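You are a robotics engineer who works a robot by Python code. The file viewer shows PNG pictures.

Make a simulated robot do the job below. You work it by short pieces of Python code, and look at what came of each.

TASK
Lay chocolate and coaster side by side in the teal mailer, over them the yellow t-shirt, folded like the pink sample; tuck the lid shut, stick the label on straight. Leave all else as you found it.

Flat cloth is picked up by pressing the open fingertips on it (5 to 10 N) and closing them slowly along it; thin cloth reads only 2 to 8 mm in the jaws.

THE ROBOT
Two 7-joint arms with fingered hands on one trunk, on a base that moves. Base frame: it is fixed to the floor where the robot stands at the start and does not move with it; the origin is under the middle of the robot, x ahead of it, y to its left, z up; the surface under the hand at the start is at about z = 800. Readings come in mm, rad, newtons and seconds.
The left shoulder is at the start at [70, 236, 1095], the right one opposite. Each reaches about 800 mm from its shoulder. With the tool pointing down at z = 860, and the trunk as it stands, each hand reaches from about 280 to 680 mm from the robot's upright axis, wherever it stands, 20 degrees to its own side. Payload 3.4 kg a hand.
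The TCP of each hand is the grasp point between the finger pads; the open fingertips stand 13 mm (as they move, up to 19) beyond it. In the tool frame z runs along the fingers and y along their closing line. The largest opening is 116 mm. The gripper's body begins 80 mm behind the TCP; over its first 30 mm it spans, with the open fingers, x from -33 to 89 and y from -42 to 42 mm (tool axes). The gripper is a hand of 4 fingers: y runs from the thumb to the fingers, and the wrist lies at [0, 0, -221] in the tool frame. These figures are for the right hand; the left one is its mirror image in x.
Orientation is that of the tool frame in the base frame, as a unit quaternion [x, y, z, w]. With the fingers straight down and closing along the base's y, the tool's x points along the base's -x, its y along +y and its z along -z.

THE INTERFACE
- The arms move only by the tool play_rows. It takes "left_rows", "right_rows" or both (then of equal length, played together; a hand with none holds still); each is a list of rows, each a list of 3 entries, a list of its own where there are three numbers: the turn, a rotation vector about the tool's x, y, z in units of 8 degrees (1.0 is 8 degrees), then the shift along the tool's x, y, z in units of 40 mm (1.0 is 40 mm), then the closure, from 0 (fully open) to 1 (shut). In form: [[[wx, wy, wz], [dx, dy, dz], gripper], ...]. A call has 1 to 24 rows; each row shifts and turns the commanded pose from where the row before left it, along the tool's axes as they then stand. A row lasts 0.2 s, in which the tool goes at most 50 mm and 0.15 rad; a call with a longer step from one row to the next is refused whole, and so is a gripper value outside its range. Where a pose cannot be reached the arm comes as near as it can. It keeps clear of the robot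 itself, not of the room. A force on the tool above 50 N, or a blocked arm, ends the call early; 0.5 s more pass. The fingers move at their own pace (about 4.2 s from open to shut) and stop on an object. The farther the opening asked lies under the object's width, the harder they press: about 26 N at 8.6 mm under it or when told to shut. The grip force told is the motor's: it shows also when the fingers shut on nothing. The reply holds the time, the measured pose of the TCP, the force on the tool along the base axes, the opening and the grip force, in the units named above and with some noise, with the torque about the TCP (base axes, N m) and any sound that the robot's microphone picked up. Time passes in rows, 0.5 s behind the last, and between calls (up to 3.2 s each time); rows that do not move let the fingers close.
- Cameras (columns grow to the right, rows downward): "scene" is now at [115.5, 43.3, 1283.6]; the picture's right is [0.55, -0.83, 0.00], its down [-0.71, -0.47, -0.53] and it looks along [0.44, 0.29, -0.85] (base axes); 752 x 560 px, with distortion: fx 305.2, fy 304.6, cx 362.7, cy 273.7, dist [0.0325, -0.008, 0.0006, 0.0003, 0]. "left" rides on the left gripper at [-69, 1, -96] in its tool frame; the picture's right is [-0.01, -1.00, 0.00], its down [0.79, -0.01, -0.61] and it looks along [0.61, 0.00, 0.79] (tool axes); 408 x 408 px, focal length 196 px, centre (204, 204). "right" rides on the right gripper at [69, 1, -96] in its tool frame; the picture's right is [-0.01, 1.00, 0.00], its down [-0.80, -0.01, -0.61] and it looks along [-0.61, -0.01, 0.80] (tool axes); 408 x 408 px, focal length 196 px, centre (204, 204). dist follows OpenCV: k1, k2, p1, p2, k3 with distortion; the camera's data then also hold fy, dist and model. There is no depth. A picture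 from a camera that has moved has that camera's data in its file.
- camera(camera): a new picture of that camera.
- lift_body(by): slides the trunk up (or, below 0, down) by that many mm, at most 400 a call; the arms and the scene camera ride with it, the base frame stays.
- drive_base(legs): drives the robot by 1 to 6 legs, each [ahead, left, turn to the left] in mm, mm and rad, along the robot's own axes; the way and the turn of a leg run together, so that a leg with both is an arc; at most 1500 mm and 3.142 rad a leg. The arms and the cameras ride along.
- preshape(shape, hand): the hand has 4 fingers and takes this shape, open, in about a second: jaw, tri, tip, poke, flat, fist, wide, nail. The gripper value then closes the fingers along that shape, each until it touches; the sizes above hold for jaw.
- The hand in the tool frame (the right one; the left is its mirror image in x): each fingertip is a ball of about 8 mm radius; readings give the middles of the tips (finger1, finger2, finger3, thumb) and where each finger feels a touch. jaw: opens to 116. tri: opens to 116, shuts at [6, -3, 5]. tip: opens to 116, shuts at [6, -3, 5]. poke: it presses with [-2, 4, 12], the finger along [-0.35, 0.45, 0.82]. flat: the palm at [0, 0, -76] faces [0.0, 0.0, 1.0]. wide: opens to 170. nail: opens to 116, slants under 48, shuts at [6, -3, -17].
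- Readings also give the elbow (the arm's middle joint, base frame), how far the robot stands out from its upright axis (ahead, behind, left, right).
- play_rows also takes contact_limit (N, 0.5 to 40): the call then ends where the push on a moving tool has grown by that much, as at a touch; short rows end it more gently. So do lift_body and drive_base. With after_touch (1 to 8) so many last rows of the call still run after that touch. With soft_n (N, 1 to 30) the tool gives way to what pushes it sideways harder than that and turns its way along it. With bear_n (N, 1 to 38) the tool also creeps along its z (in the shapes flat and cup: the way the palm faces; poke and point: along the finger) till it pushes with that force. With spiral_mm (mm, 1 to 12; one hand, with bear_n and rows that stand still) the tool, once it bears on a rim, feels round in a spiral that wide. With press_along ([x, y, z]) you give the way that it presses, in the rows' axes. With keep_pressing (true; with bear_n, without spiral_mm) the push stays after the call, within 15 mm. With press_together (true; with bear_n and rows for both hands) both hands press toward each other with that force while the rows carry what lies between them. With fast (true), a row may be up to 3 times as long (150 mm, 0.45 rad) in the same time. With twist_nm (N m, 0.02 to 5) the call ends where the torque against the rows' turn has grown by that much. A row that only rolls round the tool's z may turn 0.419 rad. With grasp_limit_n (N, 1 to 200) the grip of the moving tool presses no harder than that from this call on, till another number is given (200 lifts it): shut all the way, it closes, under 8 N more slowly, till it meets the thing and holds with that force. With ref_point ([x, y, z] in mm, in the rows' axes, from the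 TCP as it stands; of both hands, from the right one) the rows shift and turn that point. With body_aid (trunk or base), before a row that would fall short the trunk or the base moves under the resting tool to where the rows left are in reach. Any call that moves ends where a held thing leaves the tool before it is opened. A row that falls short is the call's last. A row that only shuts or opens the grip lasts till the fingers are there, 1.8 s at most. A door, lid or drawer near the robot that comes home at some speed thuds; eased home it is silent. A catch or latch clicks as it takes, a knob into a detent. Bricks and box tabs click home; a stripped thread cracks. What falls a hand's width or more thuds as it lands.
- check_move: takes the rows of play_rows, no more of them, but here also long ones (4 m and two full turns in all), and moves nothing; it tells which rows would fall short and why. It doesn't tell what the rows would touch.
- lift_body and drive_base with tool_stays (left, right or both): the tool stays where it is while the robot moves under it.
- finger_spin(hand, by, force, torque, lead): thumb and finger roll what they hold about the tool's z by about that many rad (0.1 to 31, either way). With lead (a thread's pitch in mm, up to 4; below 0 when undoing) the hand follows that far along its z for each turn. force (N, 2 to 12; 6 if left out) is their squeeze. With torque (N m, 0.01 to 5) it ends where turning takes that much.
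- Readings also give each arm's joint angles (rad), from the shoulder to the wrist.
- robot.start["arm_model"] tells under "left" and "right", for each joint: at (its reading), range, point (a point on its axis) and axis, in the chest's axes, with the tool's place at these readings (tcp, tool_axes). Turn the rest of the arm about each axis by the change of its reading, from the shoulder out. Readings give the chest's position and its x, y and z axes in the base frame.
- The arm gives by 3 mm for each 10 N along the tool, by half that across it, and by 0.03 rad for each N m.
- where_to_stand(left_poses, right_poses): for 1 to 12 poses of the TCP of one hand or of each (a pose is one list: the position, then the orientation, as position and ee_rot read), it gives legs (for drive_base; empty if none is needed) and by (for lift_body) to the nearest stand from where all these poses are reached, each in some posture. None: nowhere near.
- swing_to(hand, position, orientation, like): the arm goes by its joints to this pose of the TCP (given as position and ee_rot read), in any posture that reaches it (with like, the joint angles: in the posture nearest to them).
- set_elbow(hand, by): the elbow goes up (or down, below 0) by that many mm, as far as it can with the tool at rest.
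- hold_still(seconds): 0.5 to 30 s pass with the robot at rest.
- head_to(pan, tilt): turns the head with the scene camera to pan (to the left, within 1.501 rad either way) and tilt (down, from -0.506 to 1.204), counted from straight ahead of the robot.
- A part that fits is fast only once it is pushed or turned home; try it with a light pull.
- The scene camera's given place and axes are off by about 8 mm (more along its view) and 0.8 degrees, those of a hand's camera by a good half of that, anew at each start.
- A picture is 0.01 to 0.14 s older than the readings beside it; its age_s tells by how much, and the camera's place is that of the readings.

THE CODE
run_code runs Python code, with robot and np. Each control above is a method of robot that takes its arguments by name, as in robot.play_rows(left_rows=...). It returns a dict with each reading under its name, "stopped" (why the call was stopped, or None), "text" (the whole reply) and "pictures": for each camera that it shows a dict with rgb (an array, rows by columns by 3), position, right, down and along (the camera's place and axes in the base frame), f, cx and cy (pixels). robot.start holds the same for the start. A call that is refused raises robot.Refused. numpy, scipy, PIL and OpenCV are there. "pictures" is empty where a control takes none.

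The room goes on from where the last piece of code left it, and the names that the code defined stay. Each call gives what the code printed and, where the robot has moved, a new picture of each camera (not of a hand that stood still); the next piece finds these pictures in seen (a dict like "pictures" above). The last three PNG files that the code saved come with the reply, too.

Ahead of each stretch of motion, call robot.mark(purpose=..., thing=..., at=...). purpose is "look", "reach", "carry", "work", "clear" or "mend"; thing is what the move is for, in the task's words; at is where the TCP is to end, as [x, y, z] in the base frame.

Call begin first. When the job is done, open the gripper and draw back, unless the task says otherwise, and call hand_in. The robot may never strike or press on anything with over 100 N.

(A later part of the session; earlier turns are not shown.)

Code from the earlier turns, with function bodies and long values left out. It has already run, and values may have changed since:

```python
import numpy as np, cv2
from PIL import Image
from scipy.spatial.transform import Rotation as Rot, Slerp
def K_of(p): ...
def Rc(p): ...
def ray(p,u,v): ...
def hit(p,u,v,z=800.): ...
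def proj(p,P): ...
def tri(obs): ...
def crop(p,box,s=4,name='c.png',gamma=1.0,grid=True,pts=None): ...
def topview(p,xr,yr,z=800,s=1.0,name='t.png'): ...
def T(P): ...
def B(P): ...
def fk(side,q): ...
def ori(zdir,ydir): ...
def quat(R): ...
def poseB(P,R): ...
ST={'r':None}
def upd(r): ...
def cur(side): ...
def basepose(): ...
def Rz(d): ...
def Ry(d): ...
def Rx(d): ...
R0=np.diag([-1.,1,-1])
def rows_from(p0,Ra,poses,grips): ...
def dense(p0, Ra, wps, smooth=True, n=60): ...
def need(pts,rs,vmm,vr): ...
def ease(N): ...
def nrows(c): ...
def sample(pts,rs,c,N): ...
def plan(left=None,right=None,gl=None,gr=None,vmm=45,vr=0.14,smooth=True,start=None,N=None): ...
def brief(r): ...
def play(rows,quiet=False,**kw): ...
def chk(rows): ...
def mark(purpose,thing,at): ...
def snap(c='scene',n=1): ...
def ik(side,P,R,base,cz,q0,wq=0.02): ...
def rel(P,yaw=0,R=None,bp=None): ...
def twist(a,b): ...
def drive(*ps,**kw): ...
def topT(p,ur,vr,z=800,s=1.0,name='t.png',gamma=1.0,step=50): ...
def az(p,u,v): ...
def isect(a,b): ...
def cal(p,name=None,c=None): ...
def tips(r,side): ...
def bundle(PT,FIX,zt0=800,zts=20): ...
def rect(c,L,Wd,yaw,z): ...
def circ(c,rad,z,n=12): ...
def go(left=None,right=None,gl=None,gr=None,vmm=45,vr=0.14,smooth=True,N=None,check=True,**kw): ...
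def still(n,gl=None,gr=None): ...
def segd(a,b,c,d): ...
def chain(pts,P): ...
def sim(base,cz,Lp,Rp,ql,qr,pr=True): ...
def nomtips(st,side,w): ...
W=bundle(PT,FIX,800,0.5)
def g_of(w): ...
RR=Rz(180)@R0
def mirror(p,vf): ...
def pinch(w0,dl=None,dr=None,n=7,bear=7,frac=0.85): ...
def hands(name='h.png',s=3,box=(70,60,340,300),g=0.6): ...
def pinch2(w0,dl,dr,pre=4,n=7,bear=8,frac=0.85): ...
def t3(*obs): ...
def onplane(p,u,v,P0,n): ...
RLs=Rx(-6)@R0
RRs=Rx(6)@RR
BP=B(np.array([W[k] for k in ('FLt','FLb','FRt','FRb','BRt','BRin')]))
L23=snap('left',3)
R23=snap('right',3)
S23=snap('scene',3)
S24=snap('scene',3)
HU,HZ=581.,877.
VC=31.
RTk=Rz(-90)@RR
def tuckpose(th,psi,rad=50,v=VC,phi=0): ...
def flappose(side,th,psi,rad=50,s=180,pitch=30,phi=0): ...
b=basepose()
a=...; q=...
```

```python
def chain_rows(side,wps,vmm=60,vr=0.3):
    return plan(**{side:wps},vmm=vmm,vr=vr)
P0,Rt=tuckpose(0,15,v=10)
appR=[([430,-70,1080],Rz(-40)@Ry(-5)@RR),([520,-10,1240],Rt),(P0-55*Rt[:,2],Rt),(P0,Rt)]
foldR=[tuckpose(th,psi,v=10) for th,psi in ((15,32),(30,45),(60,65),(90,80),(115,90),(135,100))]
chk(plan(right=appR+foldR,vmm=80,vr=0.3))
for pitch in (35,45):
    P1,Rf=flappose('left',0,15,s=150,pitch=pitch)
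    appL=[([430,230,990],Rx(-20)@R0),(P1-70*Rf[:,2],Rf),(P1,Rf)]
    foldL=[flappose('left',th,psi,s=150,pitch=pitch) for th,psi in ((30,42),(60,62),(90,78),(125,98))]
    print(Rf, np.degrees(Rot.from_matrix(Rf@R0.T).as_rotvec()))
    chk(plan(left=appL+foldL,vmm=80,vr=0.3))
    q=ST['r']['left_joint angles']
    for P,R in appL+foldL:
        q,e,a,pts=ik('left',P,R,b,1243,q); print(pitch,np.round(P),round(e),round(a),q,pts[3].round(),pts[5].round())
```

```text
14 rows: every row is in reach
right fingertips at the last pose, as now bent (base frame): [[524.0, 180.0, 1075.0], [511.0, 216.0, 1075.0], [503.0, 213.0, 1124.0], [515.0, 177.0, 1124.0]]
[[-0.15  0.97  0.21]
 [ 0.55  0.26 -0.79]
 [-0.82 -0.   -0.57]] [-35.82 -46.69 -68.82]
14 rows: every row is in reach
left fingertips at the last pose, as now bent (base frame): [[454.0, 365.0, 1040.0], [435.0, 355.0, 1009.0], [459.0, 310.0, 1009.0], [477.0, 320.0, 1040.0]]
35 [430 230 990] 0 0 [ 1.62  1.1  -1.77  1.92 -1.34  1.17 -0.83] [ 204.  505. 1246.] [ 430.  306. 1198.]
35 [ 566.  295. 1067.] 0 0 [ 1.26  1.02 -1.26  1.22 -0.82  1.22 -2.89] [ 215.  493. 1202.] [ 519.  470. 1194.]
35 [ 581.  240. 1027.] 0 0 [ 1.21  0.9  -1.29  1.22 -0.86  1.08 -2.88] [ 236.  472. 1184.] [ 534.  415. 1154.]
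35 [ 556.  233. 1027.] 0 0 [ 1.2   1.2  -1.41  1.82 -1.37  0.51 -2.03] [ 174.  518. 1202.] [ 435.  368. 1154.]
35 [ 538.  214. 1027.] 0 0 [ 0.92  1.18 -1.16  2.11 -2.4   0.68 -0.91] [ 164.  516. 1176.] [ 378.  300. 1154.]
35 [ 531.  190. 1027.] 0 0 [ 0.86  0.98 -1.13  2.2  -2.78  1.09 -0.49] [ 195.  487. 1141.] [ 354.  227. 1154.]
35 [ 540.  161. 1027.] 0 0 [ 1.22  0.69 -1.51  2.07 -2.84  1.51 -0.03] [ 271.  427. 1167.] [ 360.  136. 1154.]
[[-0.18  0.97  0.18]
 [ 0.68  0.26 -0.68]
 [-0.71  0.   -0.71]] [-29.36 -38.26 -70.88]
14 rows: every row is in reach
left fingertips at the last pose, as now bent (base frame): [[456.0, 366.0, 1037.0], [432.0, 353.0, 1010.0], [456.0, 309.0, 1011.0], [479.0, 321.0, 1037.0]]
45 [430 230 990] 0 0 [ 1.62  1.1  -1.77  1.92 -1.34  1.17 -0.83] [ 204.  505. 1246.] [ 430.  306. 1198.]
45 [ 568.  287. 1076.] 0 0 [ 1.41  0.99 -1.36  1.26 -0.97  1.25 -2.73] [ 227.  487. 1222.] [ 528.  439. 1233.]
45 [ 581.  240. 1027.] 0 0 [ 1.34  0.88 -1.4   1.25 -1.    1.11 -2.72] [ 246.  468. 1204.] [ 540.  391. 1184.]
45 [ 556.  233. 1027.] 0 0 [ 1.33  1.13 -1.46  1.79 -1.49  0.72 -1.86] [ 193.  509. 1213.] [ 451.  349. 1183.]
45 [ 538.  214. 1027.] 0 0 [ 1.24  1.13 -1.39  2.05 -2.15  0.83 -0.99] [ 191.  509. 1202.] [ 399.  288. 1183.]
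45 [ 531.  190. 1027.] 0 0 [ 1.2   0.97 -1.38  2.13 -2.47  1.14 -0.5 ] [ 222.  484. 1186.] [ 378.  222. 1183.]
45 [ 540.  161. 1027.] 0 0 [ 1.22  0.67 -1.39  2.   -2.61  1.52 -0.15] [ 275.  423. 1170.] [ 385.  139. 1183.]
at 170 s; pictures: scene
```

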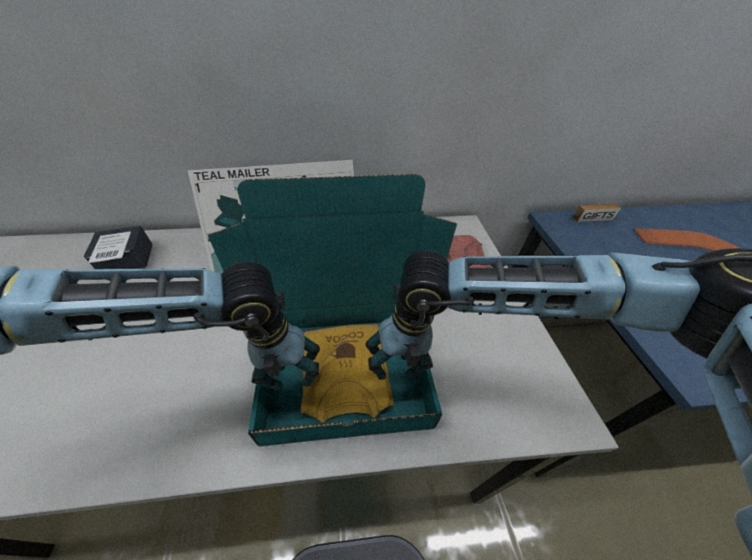

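```python
def handpts(side,w):
    m=1 if side=='right' else -1; h=w/2+8; k=45+0.14*w; S=[]
    for x in (19,-19):
        for s in (1,-1):
            for t in np.linspace(0,1,5): S.append((x,s*(h+(k-h)*t),5-45*t,8+3*t))
            for t in (0.33,0.66,1): S.append((x,s*(k+(28-k)*t),-40-42*t,12))
    for z in (-100,-125): 
        for y in (-15,15): S.append((0,y,z,33))
    for z in (-160,-190): S.append((0,0,z,42))
    S.append((0,0,-221,62)); S+= [(m*73,0,-103,21),(m*50,0,-108,12),(m*60,0,-135,10),(-m*42,0,-112,17)]
    return np.array(S)
def panels(phi=0,tuck=0,fl=0,fr=0):
    P=[]; Q=Ry(-phi); o=np.array([HU,0,HZ])
    vs=np.arange(-127,190,6.); 
    P+=[[0,v,s] for v in vs for s in np.arange(0,257,6.)]
    t=np.radians(tuck); P+=[[-w*np.sin(t),v,256+w*np.cos(t)] for v in np.arange(-123,184,6.) for w in np.linspace(0,71,13)]
    for m,vc,a in ((1,189.5,fl),(-1,-127.5,fr)):
        t=np.radians(a)
        for s in np.arange(3,251,6.):
            wm=min(np.interp(s,[3,15,48,63,108],[5,22,47,51,69]),69*(250-s)/26)
            P+=[[-w*np.sin(t),vc+m*w*np.cos(t),s] for w in np.linspace(0,max(wm,0),12)]
    return np.array(P)@Q.T+o
def walls():
    P=[[u,v,z] for z in (879,860,840,820) for u in np.arange(321,582,6.) for v in (-139,-129,190,200)]+[[322,v,z] for z in (878,860,840,820) for v in np.arange(-139,201,6.)]
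    return np.array(P)
from scipy.spatial import cKDTree
def clearance(side,wps,w,obst,start=None,pr=True):
    p0,Ra=start or cur(side); pts,rs=dense(p0,Ra,wps); Hh=handpts(side,w); tr=cKDTree(obst); out=[]
    for P,R in zip(pts[::10],rs.as_matrix()[::10]):
        d=tr.query(Hh[:,:3]@R.T+P)[0]-Hh[:,3]; out.append(d.min())
    if pr: print(side,np.round(out))
    return np.array(out)
P0,Rt=tuckpose(0,15,v=10)
appR=[([425,-70,1080],Rz(-40)@Ry(-5)@RR),([500,-20,1235],Rt),(P0-62*Rt[:,2]+[0,0,6],Rt)]
P1,Rf=flappose('left',0,15,s=150,pitch=40)
appL=[([415,250,990],Rx(-15)@Rz(-15)@R0),([490,345,1060],Rf),(P1-85*Rf[:,2],Rf)]
ob=np.vstack([panels(),walls()])
c1=clearance('right',appR,44,ob); c2=clearance('left',appL,44,ob)
if min(c1.min(),c2.min())>12:
    mark("reach","lid",P0)
    r=go(left=appL,right=appR,gl=g_of(40),gr=g_of(40),vr=0.145)
    S25=snap('scene',4); R25=snap('right',3); L25=snap('left',3)
    topT(cal(S25),(290,610),(-160,220),z=822,s=3,name='a.png',gamma=0.7,step=20)
    pp=B(np.array([[581,v,1204] for v in (-90,-40,10,60,110,160)]+[[581,v,1133] for v in (-123,10,183)]))
    a=crop(R25,(0,0,408,340),2,'h.png',0.6,pts=proj(cal(R25),pp))
    pp=B(np.array([[581,258,z] for z in (985,1027,1101)]+[[581,189.5,z] for z in (880,1027)]+[W['FLt']]))
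    b_=crop(L25,(0,0,408,340),2,'h.png',0.6,pts=proj(cal(L25),pp)); Image.fromarray(np.hstack([b_,a])).save('h.png')
```

```text
right [45. 65. 84. 83. 84. 84. 83. 84. 72. 60. 55. 52. 49. 45. 40. 37. 36. 38. 42.]
left [45. 42. 50. 62. 78. 76. 71. 76. 85. 96. 90. 87. 83. 76. 65. 53. 43. 35. 32.]
16 rows: every row is in reach
left fingertips at the last pose, as now bent (base frame): [[457.0, 478.0, 1093.0], [443.0, 498.0, 1064.0], [402.0, 470.0, 1064.0], [415.0, 450.0, 1092.0]]
right fingertips at the last pose, as now bent (base frame): [[512.0, 176.0, 1238.0], [499.0, 212.0, 1238.0], [545.0, 228.0, 1251.0], [557.0, 193.0, 1252.0]]
t 174.6 stopped None base [-9.38 38.08  0.01] chest z 1243.7
  left [ 564.06  303.65 1081.3 ] z [ 0.2  -0.74 -0.64] y [ 0.97  0.26 -0.  ] F [-2.07  0.75  0.6 ] w 39.0 gf 0.0 q [1.588, 1.072, -1.658, 1.29, -0.702, 1.169, -2.882] elb [ 214.  502. 1244.]
  right [ 564.43   10.55 1249.3 ] z [ 0.26 -0.   -0.97] y [-0.97 -0.   -0.26] F [ 0.14 -0.79 -0.3 ] w 39.6 gf 0.0 q [1.993, 0.134, -1.494, 1.004, -1.492, 1.738, 0.885] elb [ 312. -205. 1359.]
   > left joints allow a turn about the tool's z of: [0.175, -6.109]
   > right joints allow a turn about the tool's z of: [2.094, -3.84]
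at 175 s; pictures: scene, right, left, a.png, h.png
```

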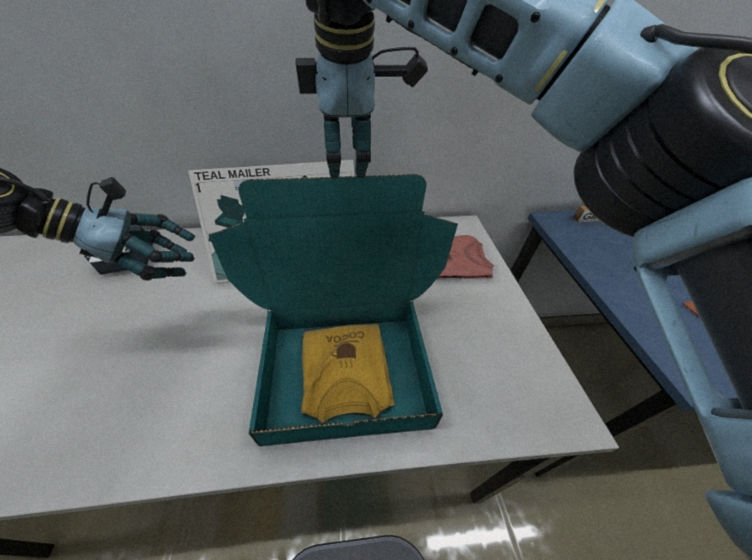

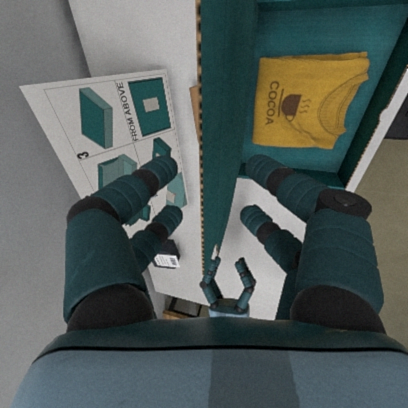

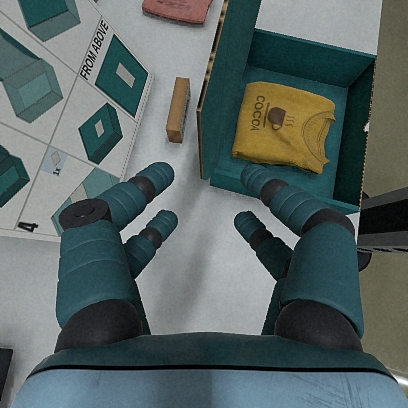

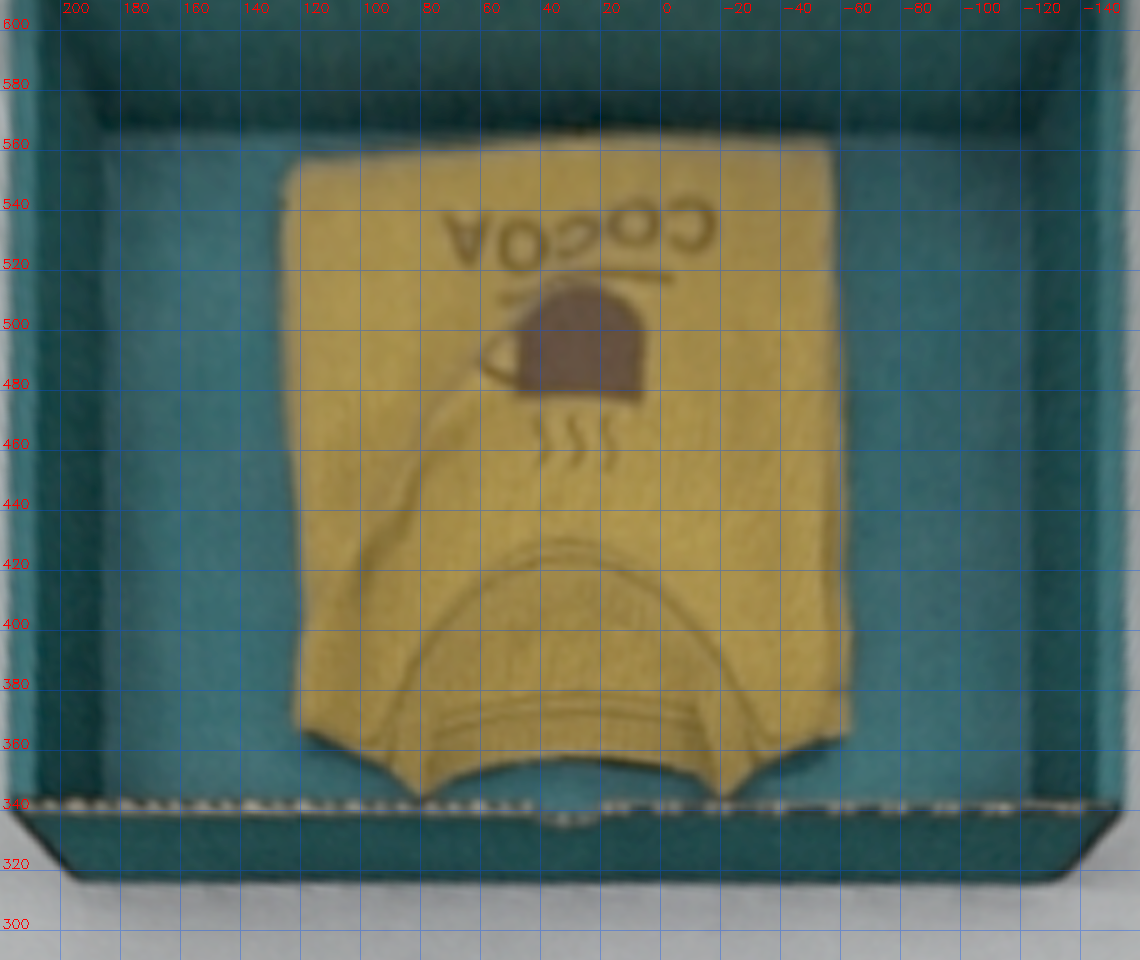

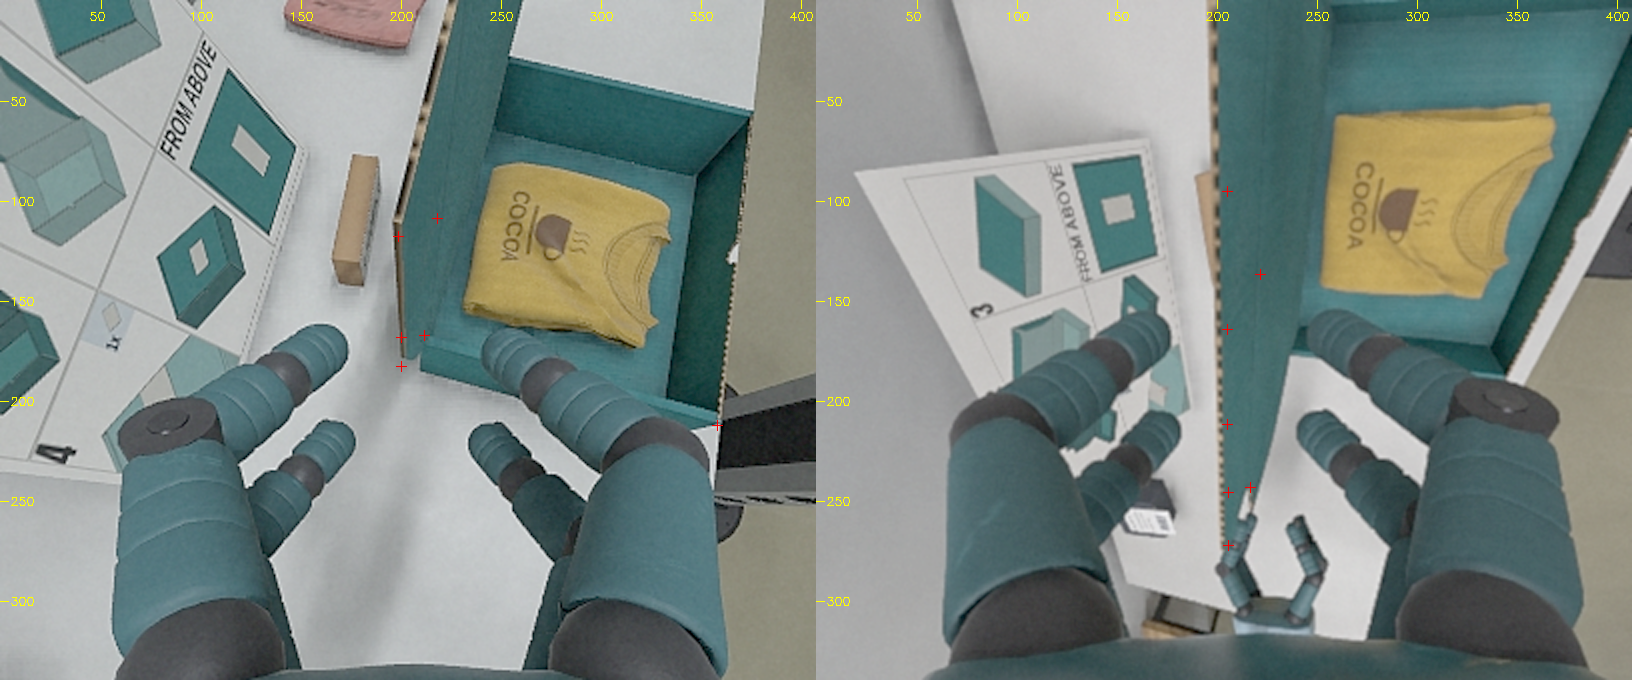

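```python
HU=583.
def tuckpose(th,psi,rad=52,v=10,phi=0):
    t=np.radians(th); P=np.array([-rad*np.sin(t),0,256+rad*np.cos(t)]); Q=Ry(-phi); R=Q@Ry(-psi)@RTk
    return Q@P+np.array([HU,v,HZ])-5*R[:,2], R
P0,Rt=tuckpose(0,15)
mark("reach","lid",P0)
r=go(right=[(P0+[-2,0,28],Rt),(P0,Rt)],gr=[g_of(40),g_of(30),g_of(24)],vmm=20,quiet=True)
r=play(still(2,gr=1.0),grasp_limit_n=12)
print(r['right_fingertips'])
crop(snap('right',3),(100,0,330,330),3,'a.png',0.6);
```

```text
5 rows: every row is in reach
right fingertips at the last pose, as now bent (base frame): [[526.0, 181.0, 1178.0], [513.0, 217.0, 1178.0], [564.0, 235.0, 1193.0], [576.0, 199.0, 1194.0]]
t 177.8 stopped None base [-9.38 38.08  0.01] chest z 1243.7
  left [ 563.93  303.59 1081.4 ] z [ 0.2  -0.75 -0.64] y [ 0.97  0.26 -0.  ] F [-2.16  0.78  0.7 ] w 39.0 gf 0.1 q [1.59, 1.073, -1.658, 1.29, -0.702, 1.169, -2.882] elb [ 214.  502. 1244.]
  right [ 581.52    9.56 1190.2 ] z [ 0.26  0.   -0.97] y [-0.97 -0.   -0.26] F [-0.2  -0.25  1.1 ] w 0.0 gf 12.3 q [1.892, 0.168, -1.538, 1.065, -1.538, 1.632, 0.902] elb [ 322. -214. 1331.]
   > left_mean force: [-2.28, -0.24, 0.63]
   > right_mean force: [0.13, -0.19, 1.28]
   > right_touch: [[18.0, 1.5, 4.5], [-18.5, 2.0, 6.0], [-18.3, -1.2, 3.2], [19.6, -1.4, 4.0]]
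   > right joints allow a turn about the tool's z of: [2.094, -3.84]
[[19.1, 6.8, 4.1], [-18.5, 6.9, 5.4], [-19.3, -7.4, 4.4], [18.9, -6.7, 4.8]]
at 178 s; pictures: scene, right, a.png
```

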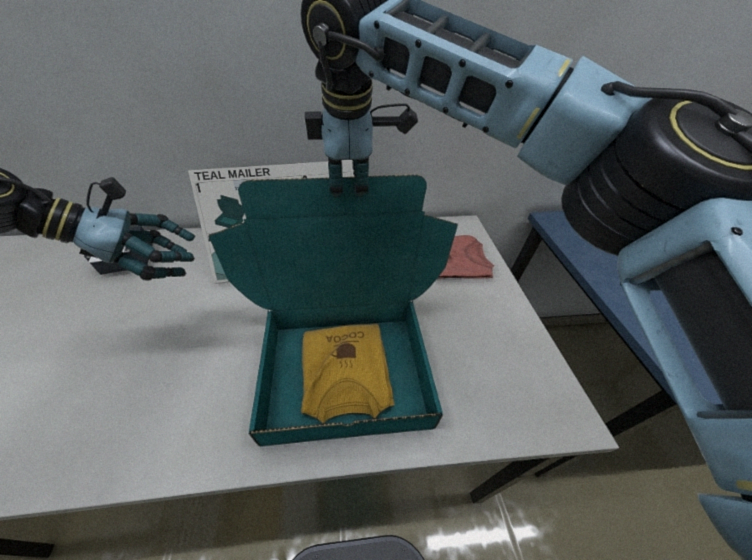

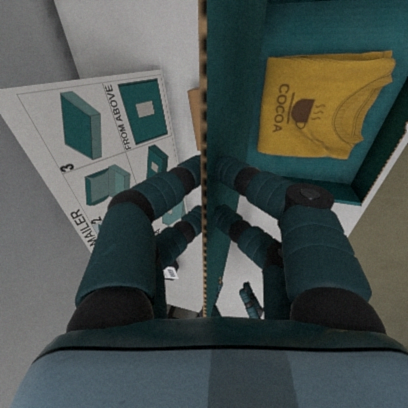

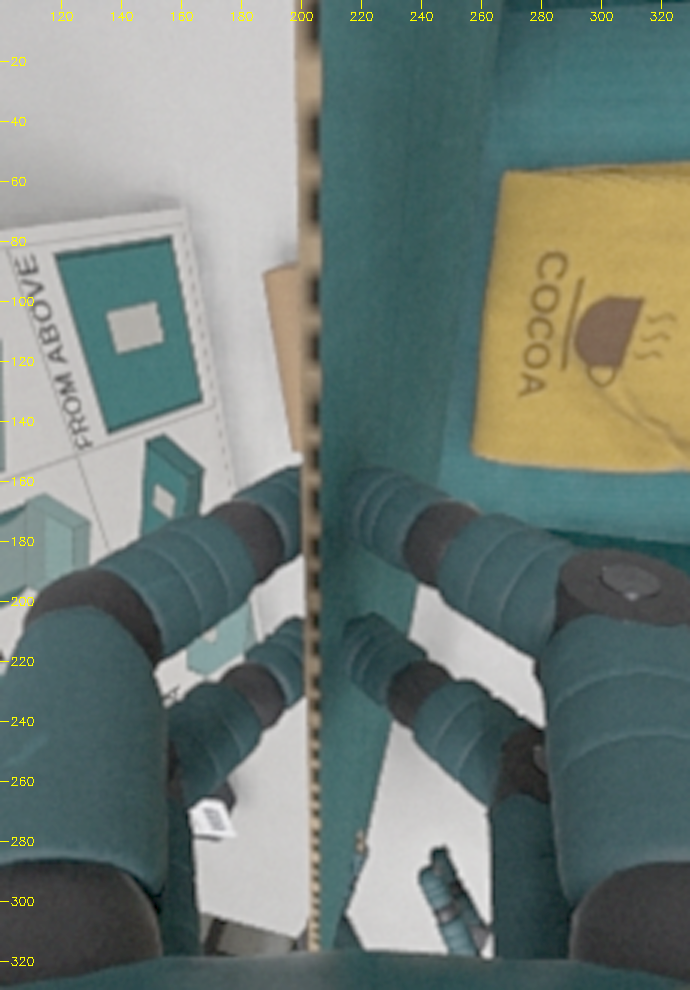

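```python
wp=[tuckpose(th,psi) for th,psi in ((8,27),(18,38),(30,48),(45,58))]
mark("work","lid",tuckpose(120,92)[0])
r=go(right=wp,vmm=8,vr=0.1,smooth=False,contact_limit=12)
S26=snap('scene',3); R26=snap('right',3); L26=snap('left',3)
def lidpts(phi=0,tuck=0,fl=0,fr=0):
    Q=Ry(-phi); t=np.radians(tuck); P=[[0,189,256],[0,-127.5,256],[0,189.5,0],[0,-127.5,0]]+[[-71*np.sin(t),v,256+71*np.cos(t)] for v in (-105,31,165)]
    for m,vc,a in ((1,189.5,fl),(-1,-127.5,fr)):
        t=np.radians(a); P+=[[-69*np.sin(t),vc+m*69*np.cos(t),s] for s in (108,224)]
    return B(np.array(P)@Q.T+[HU-1,0,HZ])
def show(phi=0,tuck=0,fl=0,fr=0,box=(180,120,520,460),dv=(0,0,0)):
    global Sx,Lx,Rx_
    Sx=snap('scene',3); Lx=snap('left',2); Rx_=snap('right',2)
    pp=np.vstack([lidpts(phi,tuck,fl,fr),BP])+B(dv)
    crop(Sx,box,3 if box[2]-box[0]>260 else 5,'a.png',0.55,pts=proj(cal(Sx),pp))
    a=crop(Lx,(0,0,408,340),2,'h.png',0.55,pts=proj(cal(Lx),pp)); b=crop(Rx_,(0,0,408,340),2,'h.png',0.55,pts=proj(cal(Rx_),pp)); Image.fromarray(np.hstack([a,b])).save('h.png')
show(0,45)
```

```text
10 rows: every row is in reach
right fingertips at the last pose, as now bent (base frame): [[512.0, 177.0, 1164.0], [500.0, 213.0, 1164.0], [506.0, 215.0, 1176.0], [520.0, 179.0, 1175.0]]
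t 180.4 stopped stopped in row 10 (right hand): the force on the tool changed by as much as was asked; the commanded pose now lies on the row's line, as far along as the tool got base [-9.38 38.08  0.01] chest z 1243.4
  left [ 564.56  303.25 1080.8 ] z [ 0.2  -0.74 -0.64] y [ 0.97  0.26 -0.  ] F [-2.37  1.39  0.5 ] w 39.0 gf 0.0 q [1.588, 1.068, -1.658, 1.283, -0.7, 1.173, -2.885] elb [ 216.  501. 1244.]
  right [ 548.95   10.1  1184.  ] z [ 0.76  0.01 -0.64] y [-0.64 -0.   -0.76] F [ 0.9  -0.75  5.4 ] w 0.0 gf 11.5 q [1.97, 0.445, -1.709, 1.895, -2.091, 1.398, 1.527] elb [ 303. -289. 1341.]
   > right_touch: [[19.4, 0.6, 5.7], [-19.3, 1.5, 5.7], [-18.9, -3.9, 2.1], [18.7, -4.7, 3.2]]
   > right joints allow a turn about the tool's z of: [2.094, -4.712]
   > stopped in row 10 (right hand): the force on the tool changed by as much as was asked; the commanded pose now lies on the row's line, as far along as the tool got
at 180 s; pictures: scene, right, a.png, h.png
```

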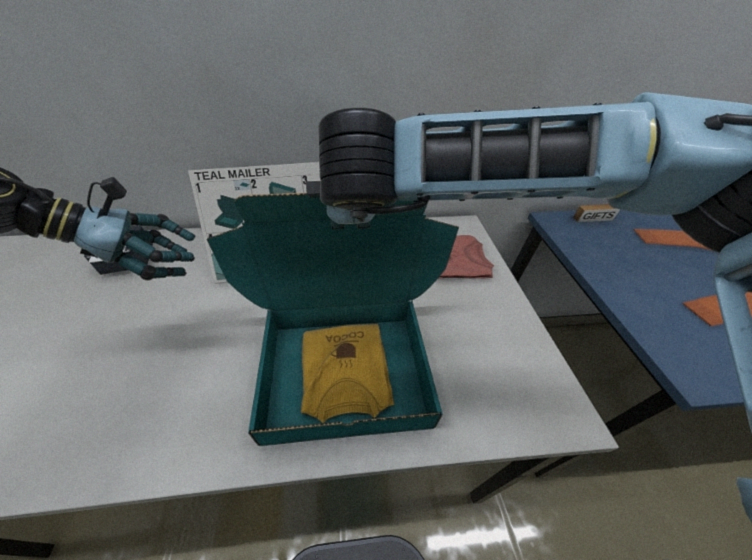

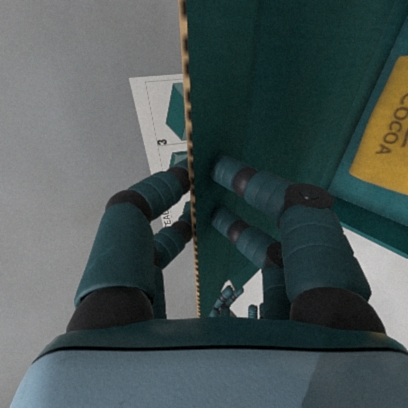

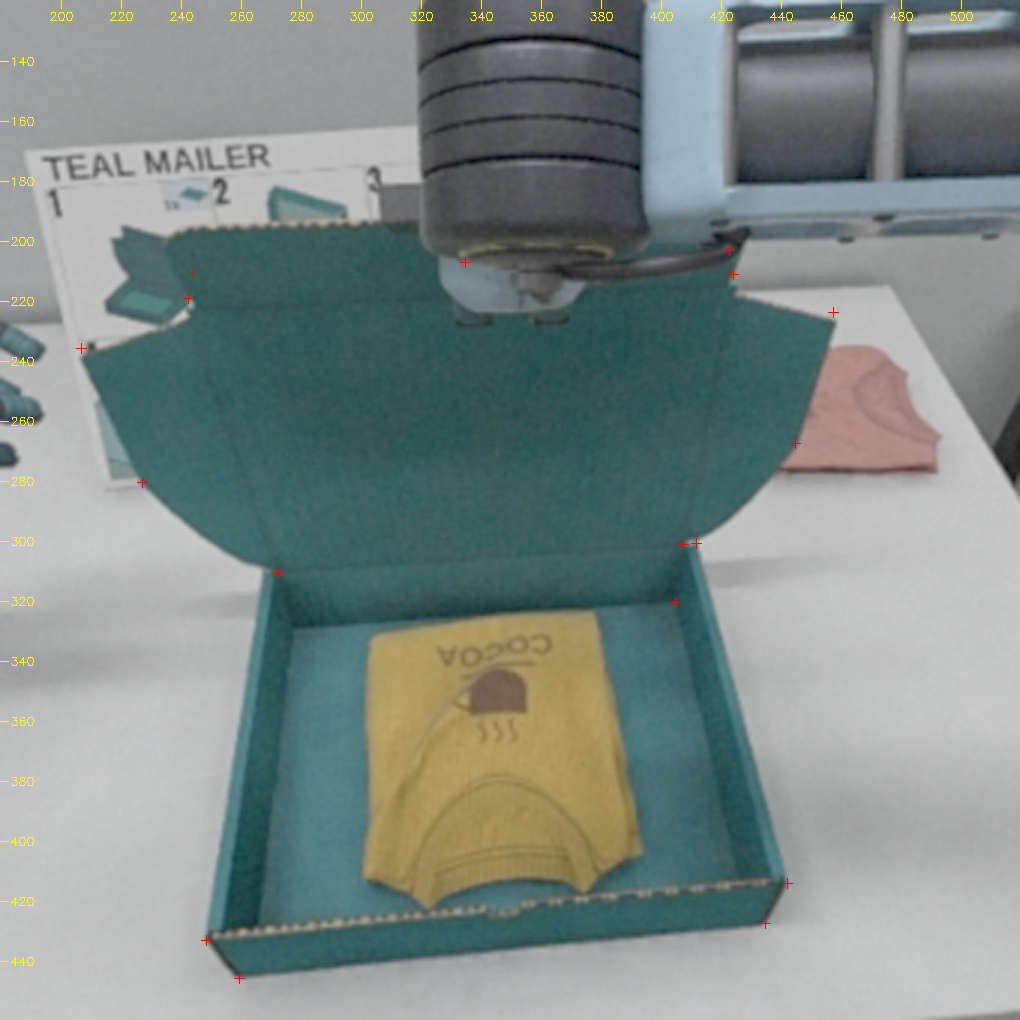

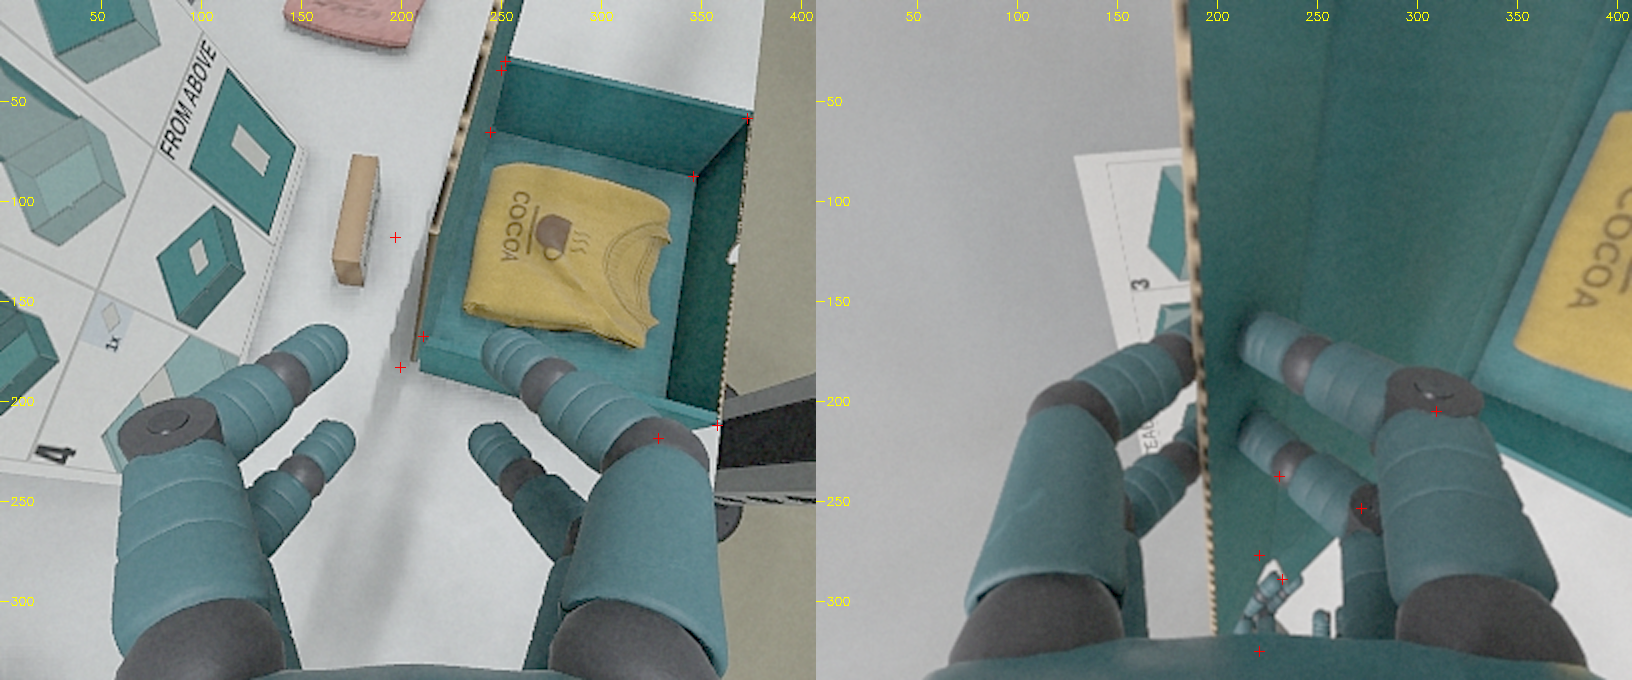

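```python
wp=[tuckpose(th,psi,rad=51) for th,psi in ((45,54),(60,63),(75,72),(90,80))]
r=go(right=wp,vmm=7,vr=0.1,smooth=False,contact_limit=20)
print(r['right_moment'])
show(0,90)
```

```text
10 rows: every row is in reach
right fingertips at the last pose, as now bent (base frame): [[501.0, 173.0, 1127.0], [489.0, 209.0, 1127.0], [493.0, 210.0, 1141.0], [505.0, 174.0, 1140.0]]
t 183.4 stopped None base [-9.38 38.08  0.01] chest z 1242.9
  left [ 563.08  303.58 1081.7 ] z [ 0.2  -0.75 -0.64] y [ 0.97  0.25 -0.  ] F [-1.92  0.27  0.3 ] w 39.0 gf 0.0 q [1.588, 1.068, -1.658, 1.283, -0.7, 1.173, -2.883] elb [ 216.  501. 1243.]
  right [ 526.11   10.2  1136.1 ] z [ 0.99 -0.   -0.17] y [-0.17 -0.   -0.99] F [ 1.94 -1.98  8.8 ] w 0.0 gf 11.9 q [1.925, 0.311, -2.096, 2.145, -2.833, 1.623, 2.108] elb [ 319. -256. 1323.]
   > right_touch: [[18.9, 0.8, 2.9], [-19.7, 1.5, 3.0], [-18.7, -3.2, 4.4], [19.9, -3.2, 5.2]]
   > right joints allow a turn about the tool's z of: [0.873, -2.443]
[-0.04, 0.06, -0.02]
at 183 s; pictures: scene, right, a.png, h.png
```

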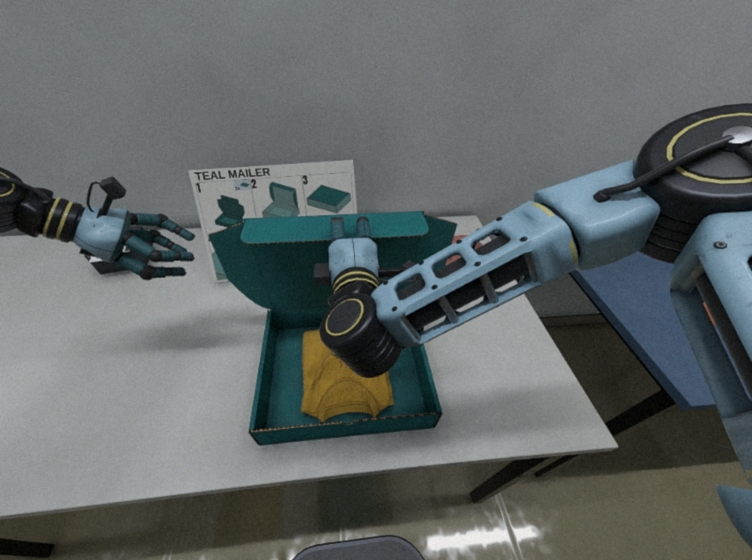

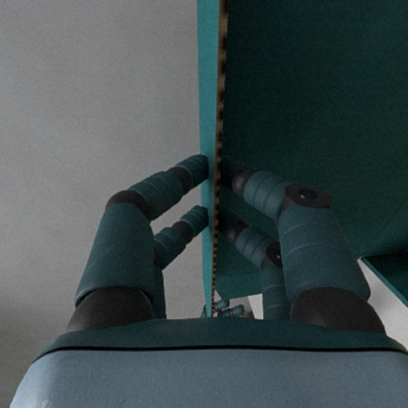

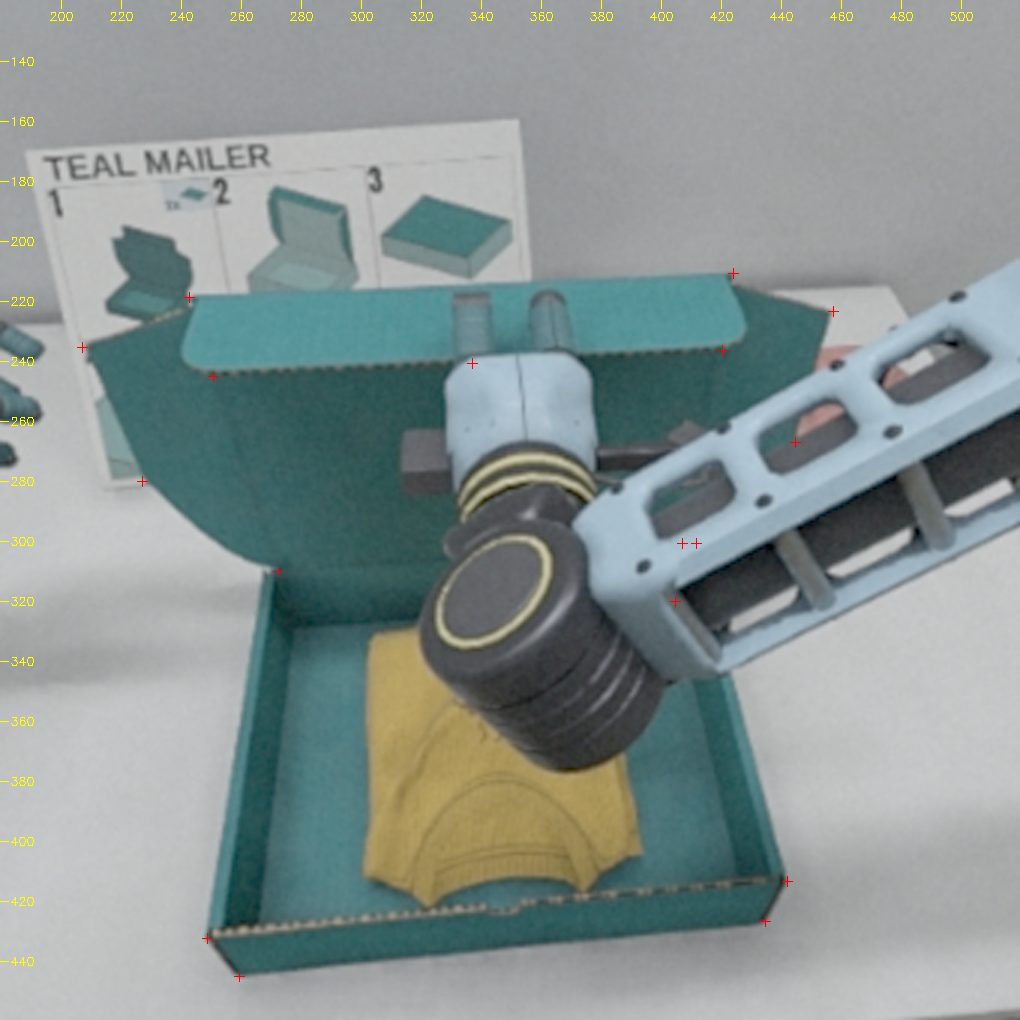

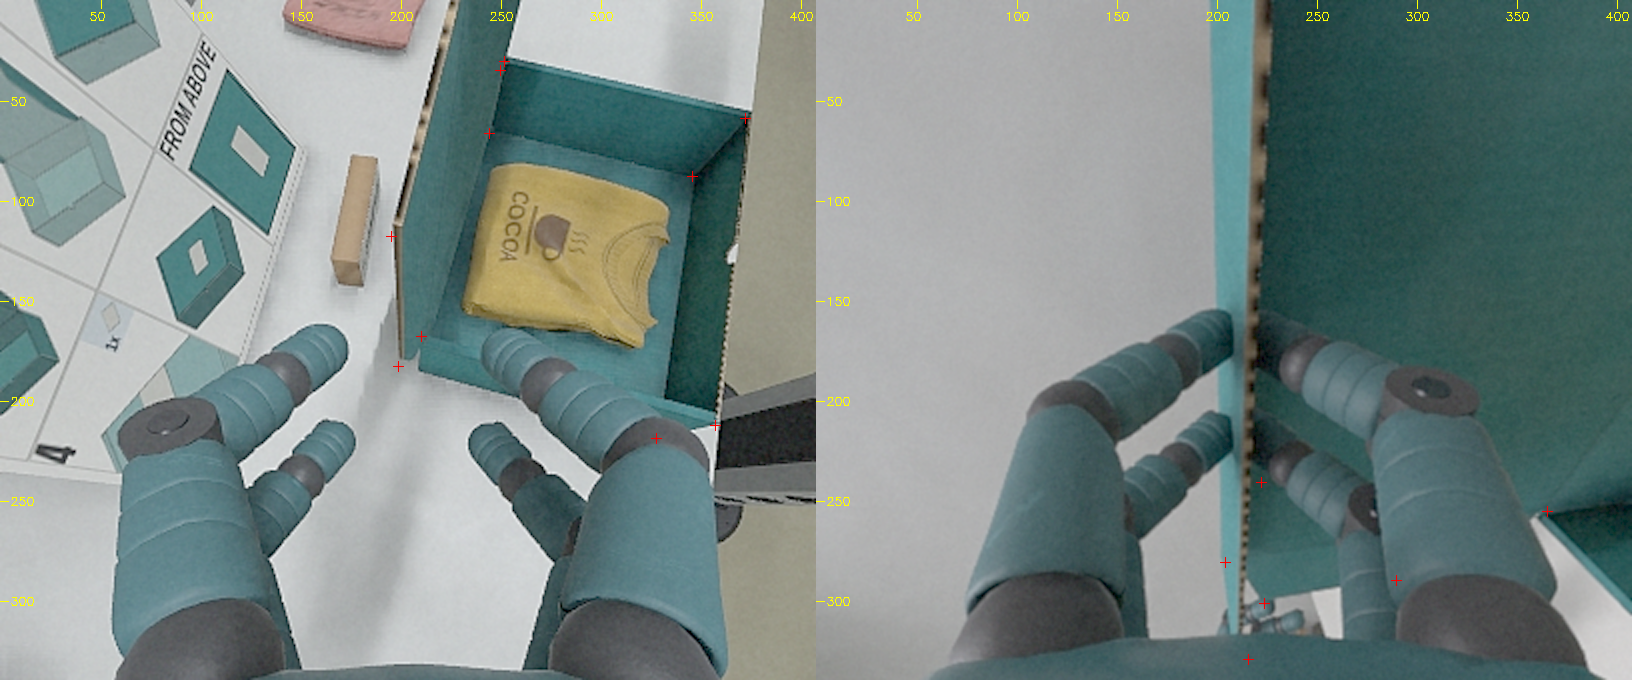

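```python
wp=[tuckpose(th,psi,rad=51) for th,psi in ((102,85),(114,90),(127,95))]
r=go(right=wp,vmm=7,vr=0.1,smooth=False,contact_limit=20)
show(0,125)
r=play(still(1,gr=g_of(50)))
show(0,100)
```

```text
7 rows: every row is in reach
right fingertips at the last pose, as now bent (base frame): [[514.0, 177.0, 1093.0], [501.0, 213.0, 1093.0], [500.0, 213.0, 1107.0], [514.0, 177.0, 1107.0]]
t 185.5 stopped None base [-9.38 38.08  0.01] chest z 1243.2
  left [ 562.63  303.21 1081.9 ] z [ 0.19 -0.74 -0.64] y [ 0.97  0.25 -0.  ] F [-2.14  0.25  0.7 ] w 39.0 gf 0.0 q [1.588, 1.066, -1.658, 1.281, -0.702, 1.173, -2.883] elb [ 216.  501. 1243.]
  right [ 536.78   10.26 1103.4 ] z [ 1.   -0.01  0.09] y [ 0.09  0.   -1.  ] F [ 2.4 -1.3 14.1] w 0.0 gf 11.9 q [2.009, -0.08, -2.491, 1.984, -2.861, 1.751, 2.59] elb [ 318. -157. 1338.]
   > right_touch: [[19.0, 3.5, 2.2], [-18.6, 1.8, 1.8], [-19.0, -2.6, 5.8], [19.3, -4.0, 6.9]]
   > right joints allow a turn about the tool's z of: [0.349, -5.585]
t 188.8 stopped None base [-9.38 38.08  0.01] chest z 1243.1
  left [ 563.62  303.59 1081.5 ] z [ 0.2  -0.75 -0.64] y [ 0.97  0.26 -0.  ] F [-2.01  0.62  0.5 ] w 39.0 gf 0.1 q [1.59, 1.07, -1.658, 1.286, -0.702, 1.171, -2.882] elb [ 215.  502. 1244.]
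  right [ 537.25   10.41 1105.5 ] z [ 0.99 -0.01  0.11] y [ 0.11  0.   -0.99] F [ 2.79 -0.8   3.1 ] w 29.8 gf 2.3 q [2.014, -0.082, -2.491, 1.988, -2.862, 1.763, 2.59] elb [ 317. -156. 1339.]
   > left_mean force: [-2.39, -0.2, 0.79]
   > right_mean force: [2.94, 0.22, 3.97]
   > right_touch: [-, -, [-18.7, -16.8, 5.1], [18.5, -16.7, 5.4]]
   > right joints allow a turn about the tool's z of: [0.349, -5.585]
at 189 s; pictures: scene, right, a.png, h.png
```

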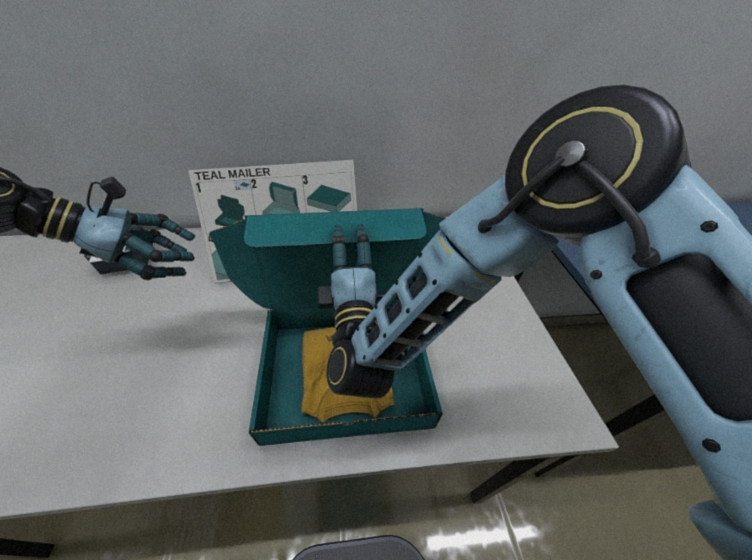

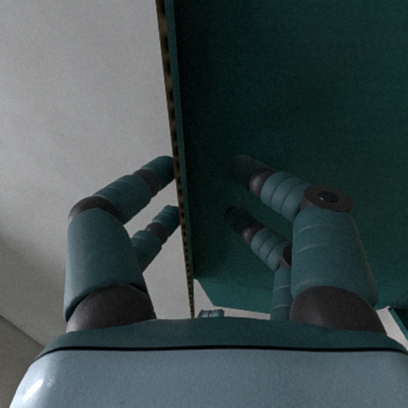

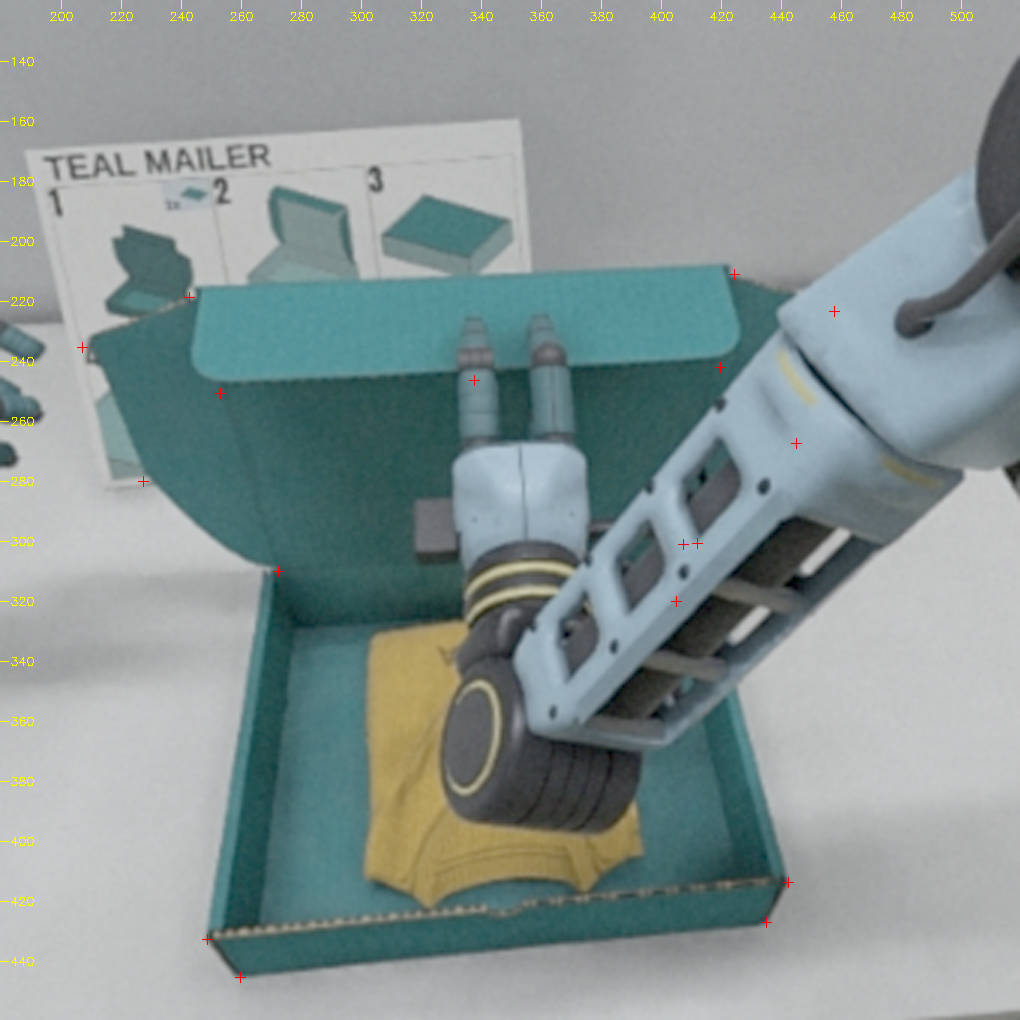

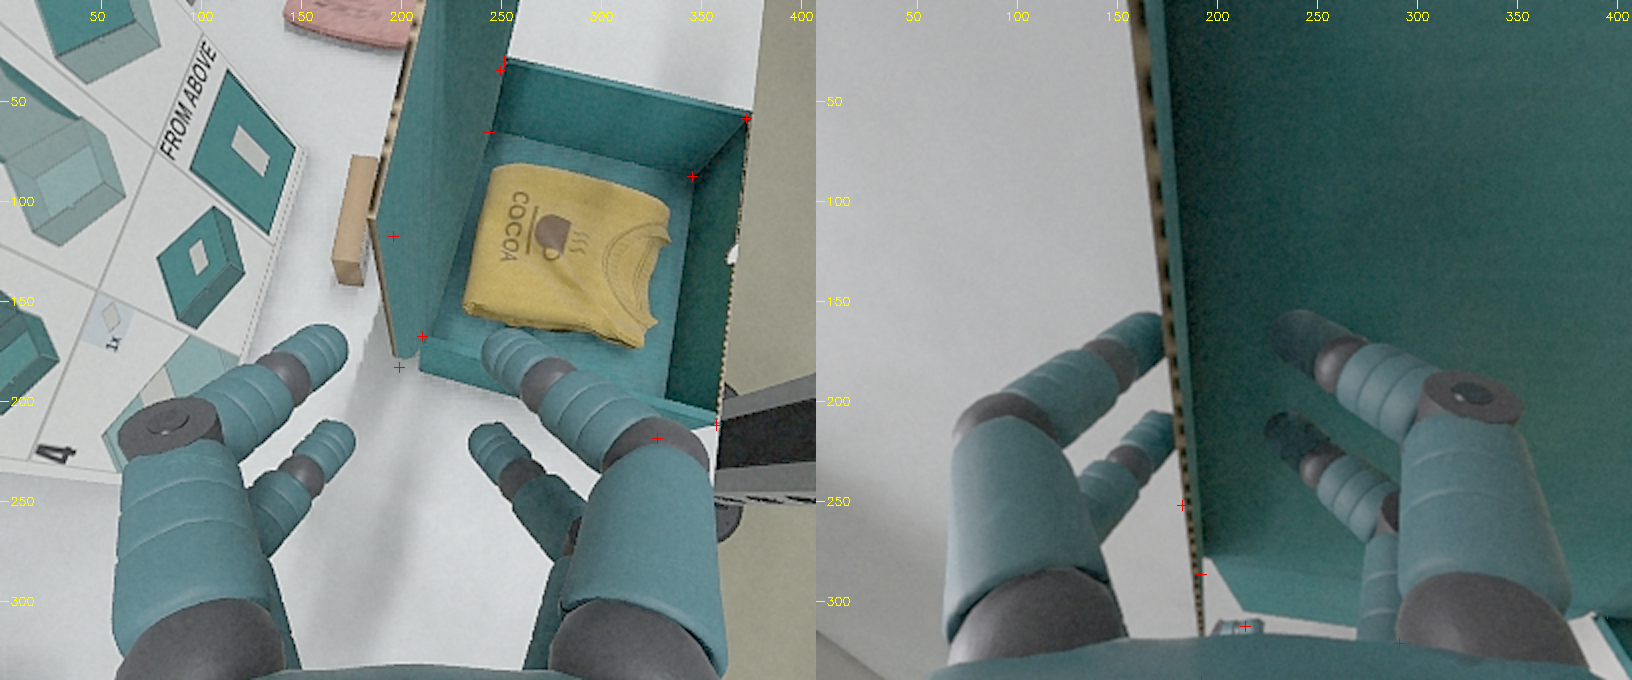

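```python
show(phi=-2,tuck=102)
Image.fromarray(Sx['rgb']).resize((1504,1120),Image.LANCZOS).save('s.png')
r=robot.camera(camera='scene'); print(r['text'])
```

```text
taken
at 189 s; pictures: a.png, h.png, s.png
```

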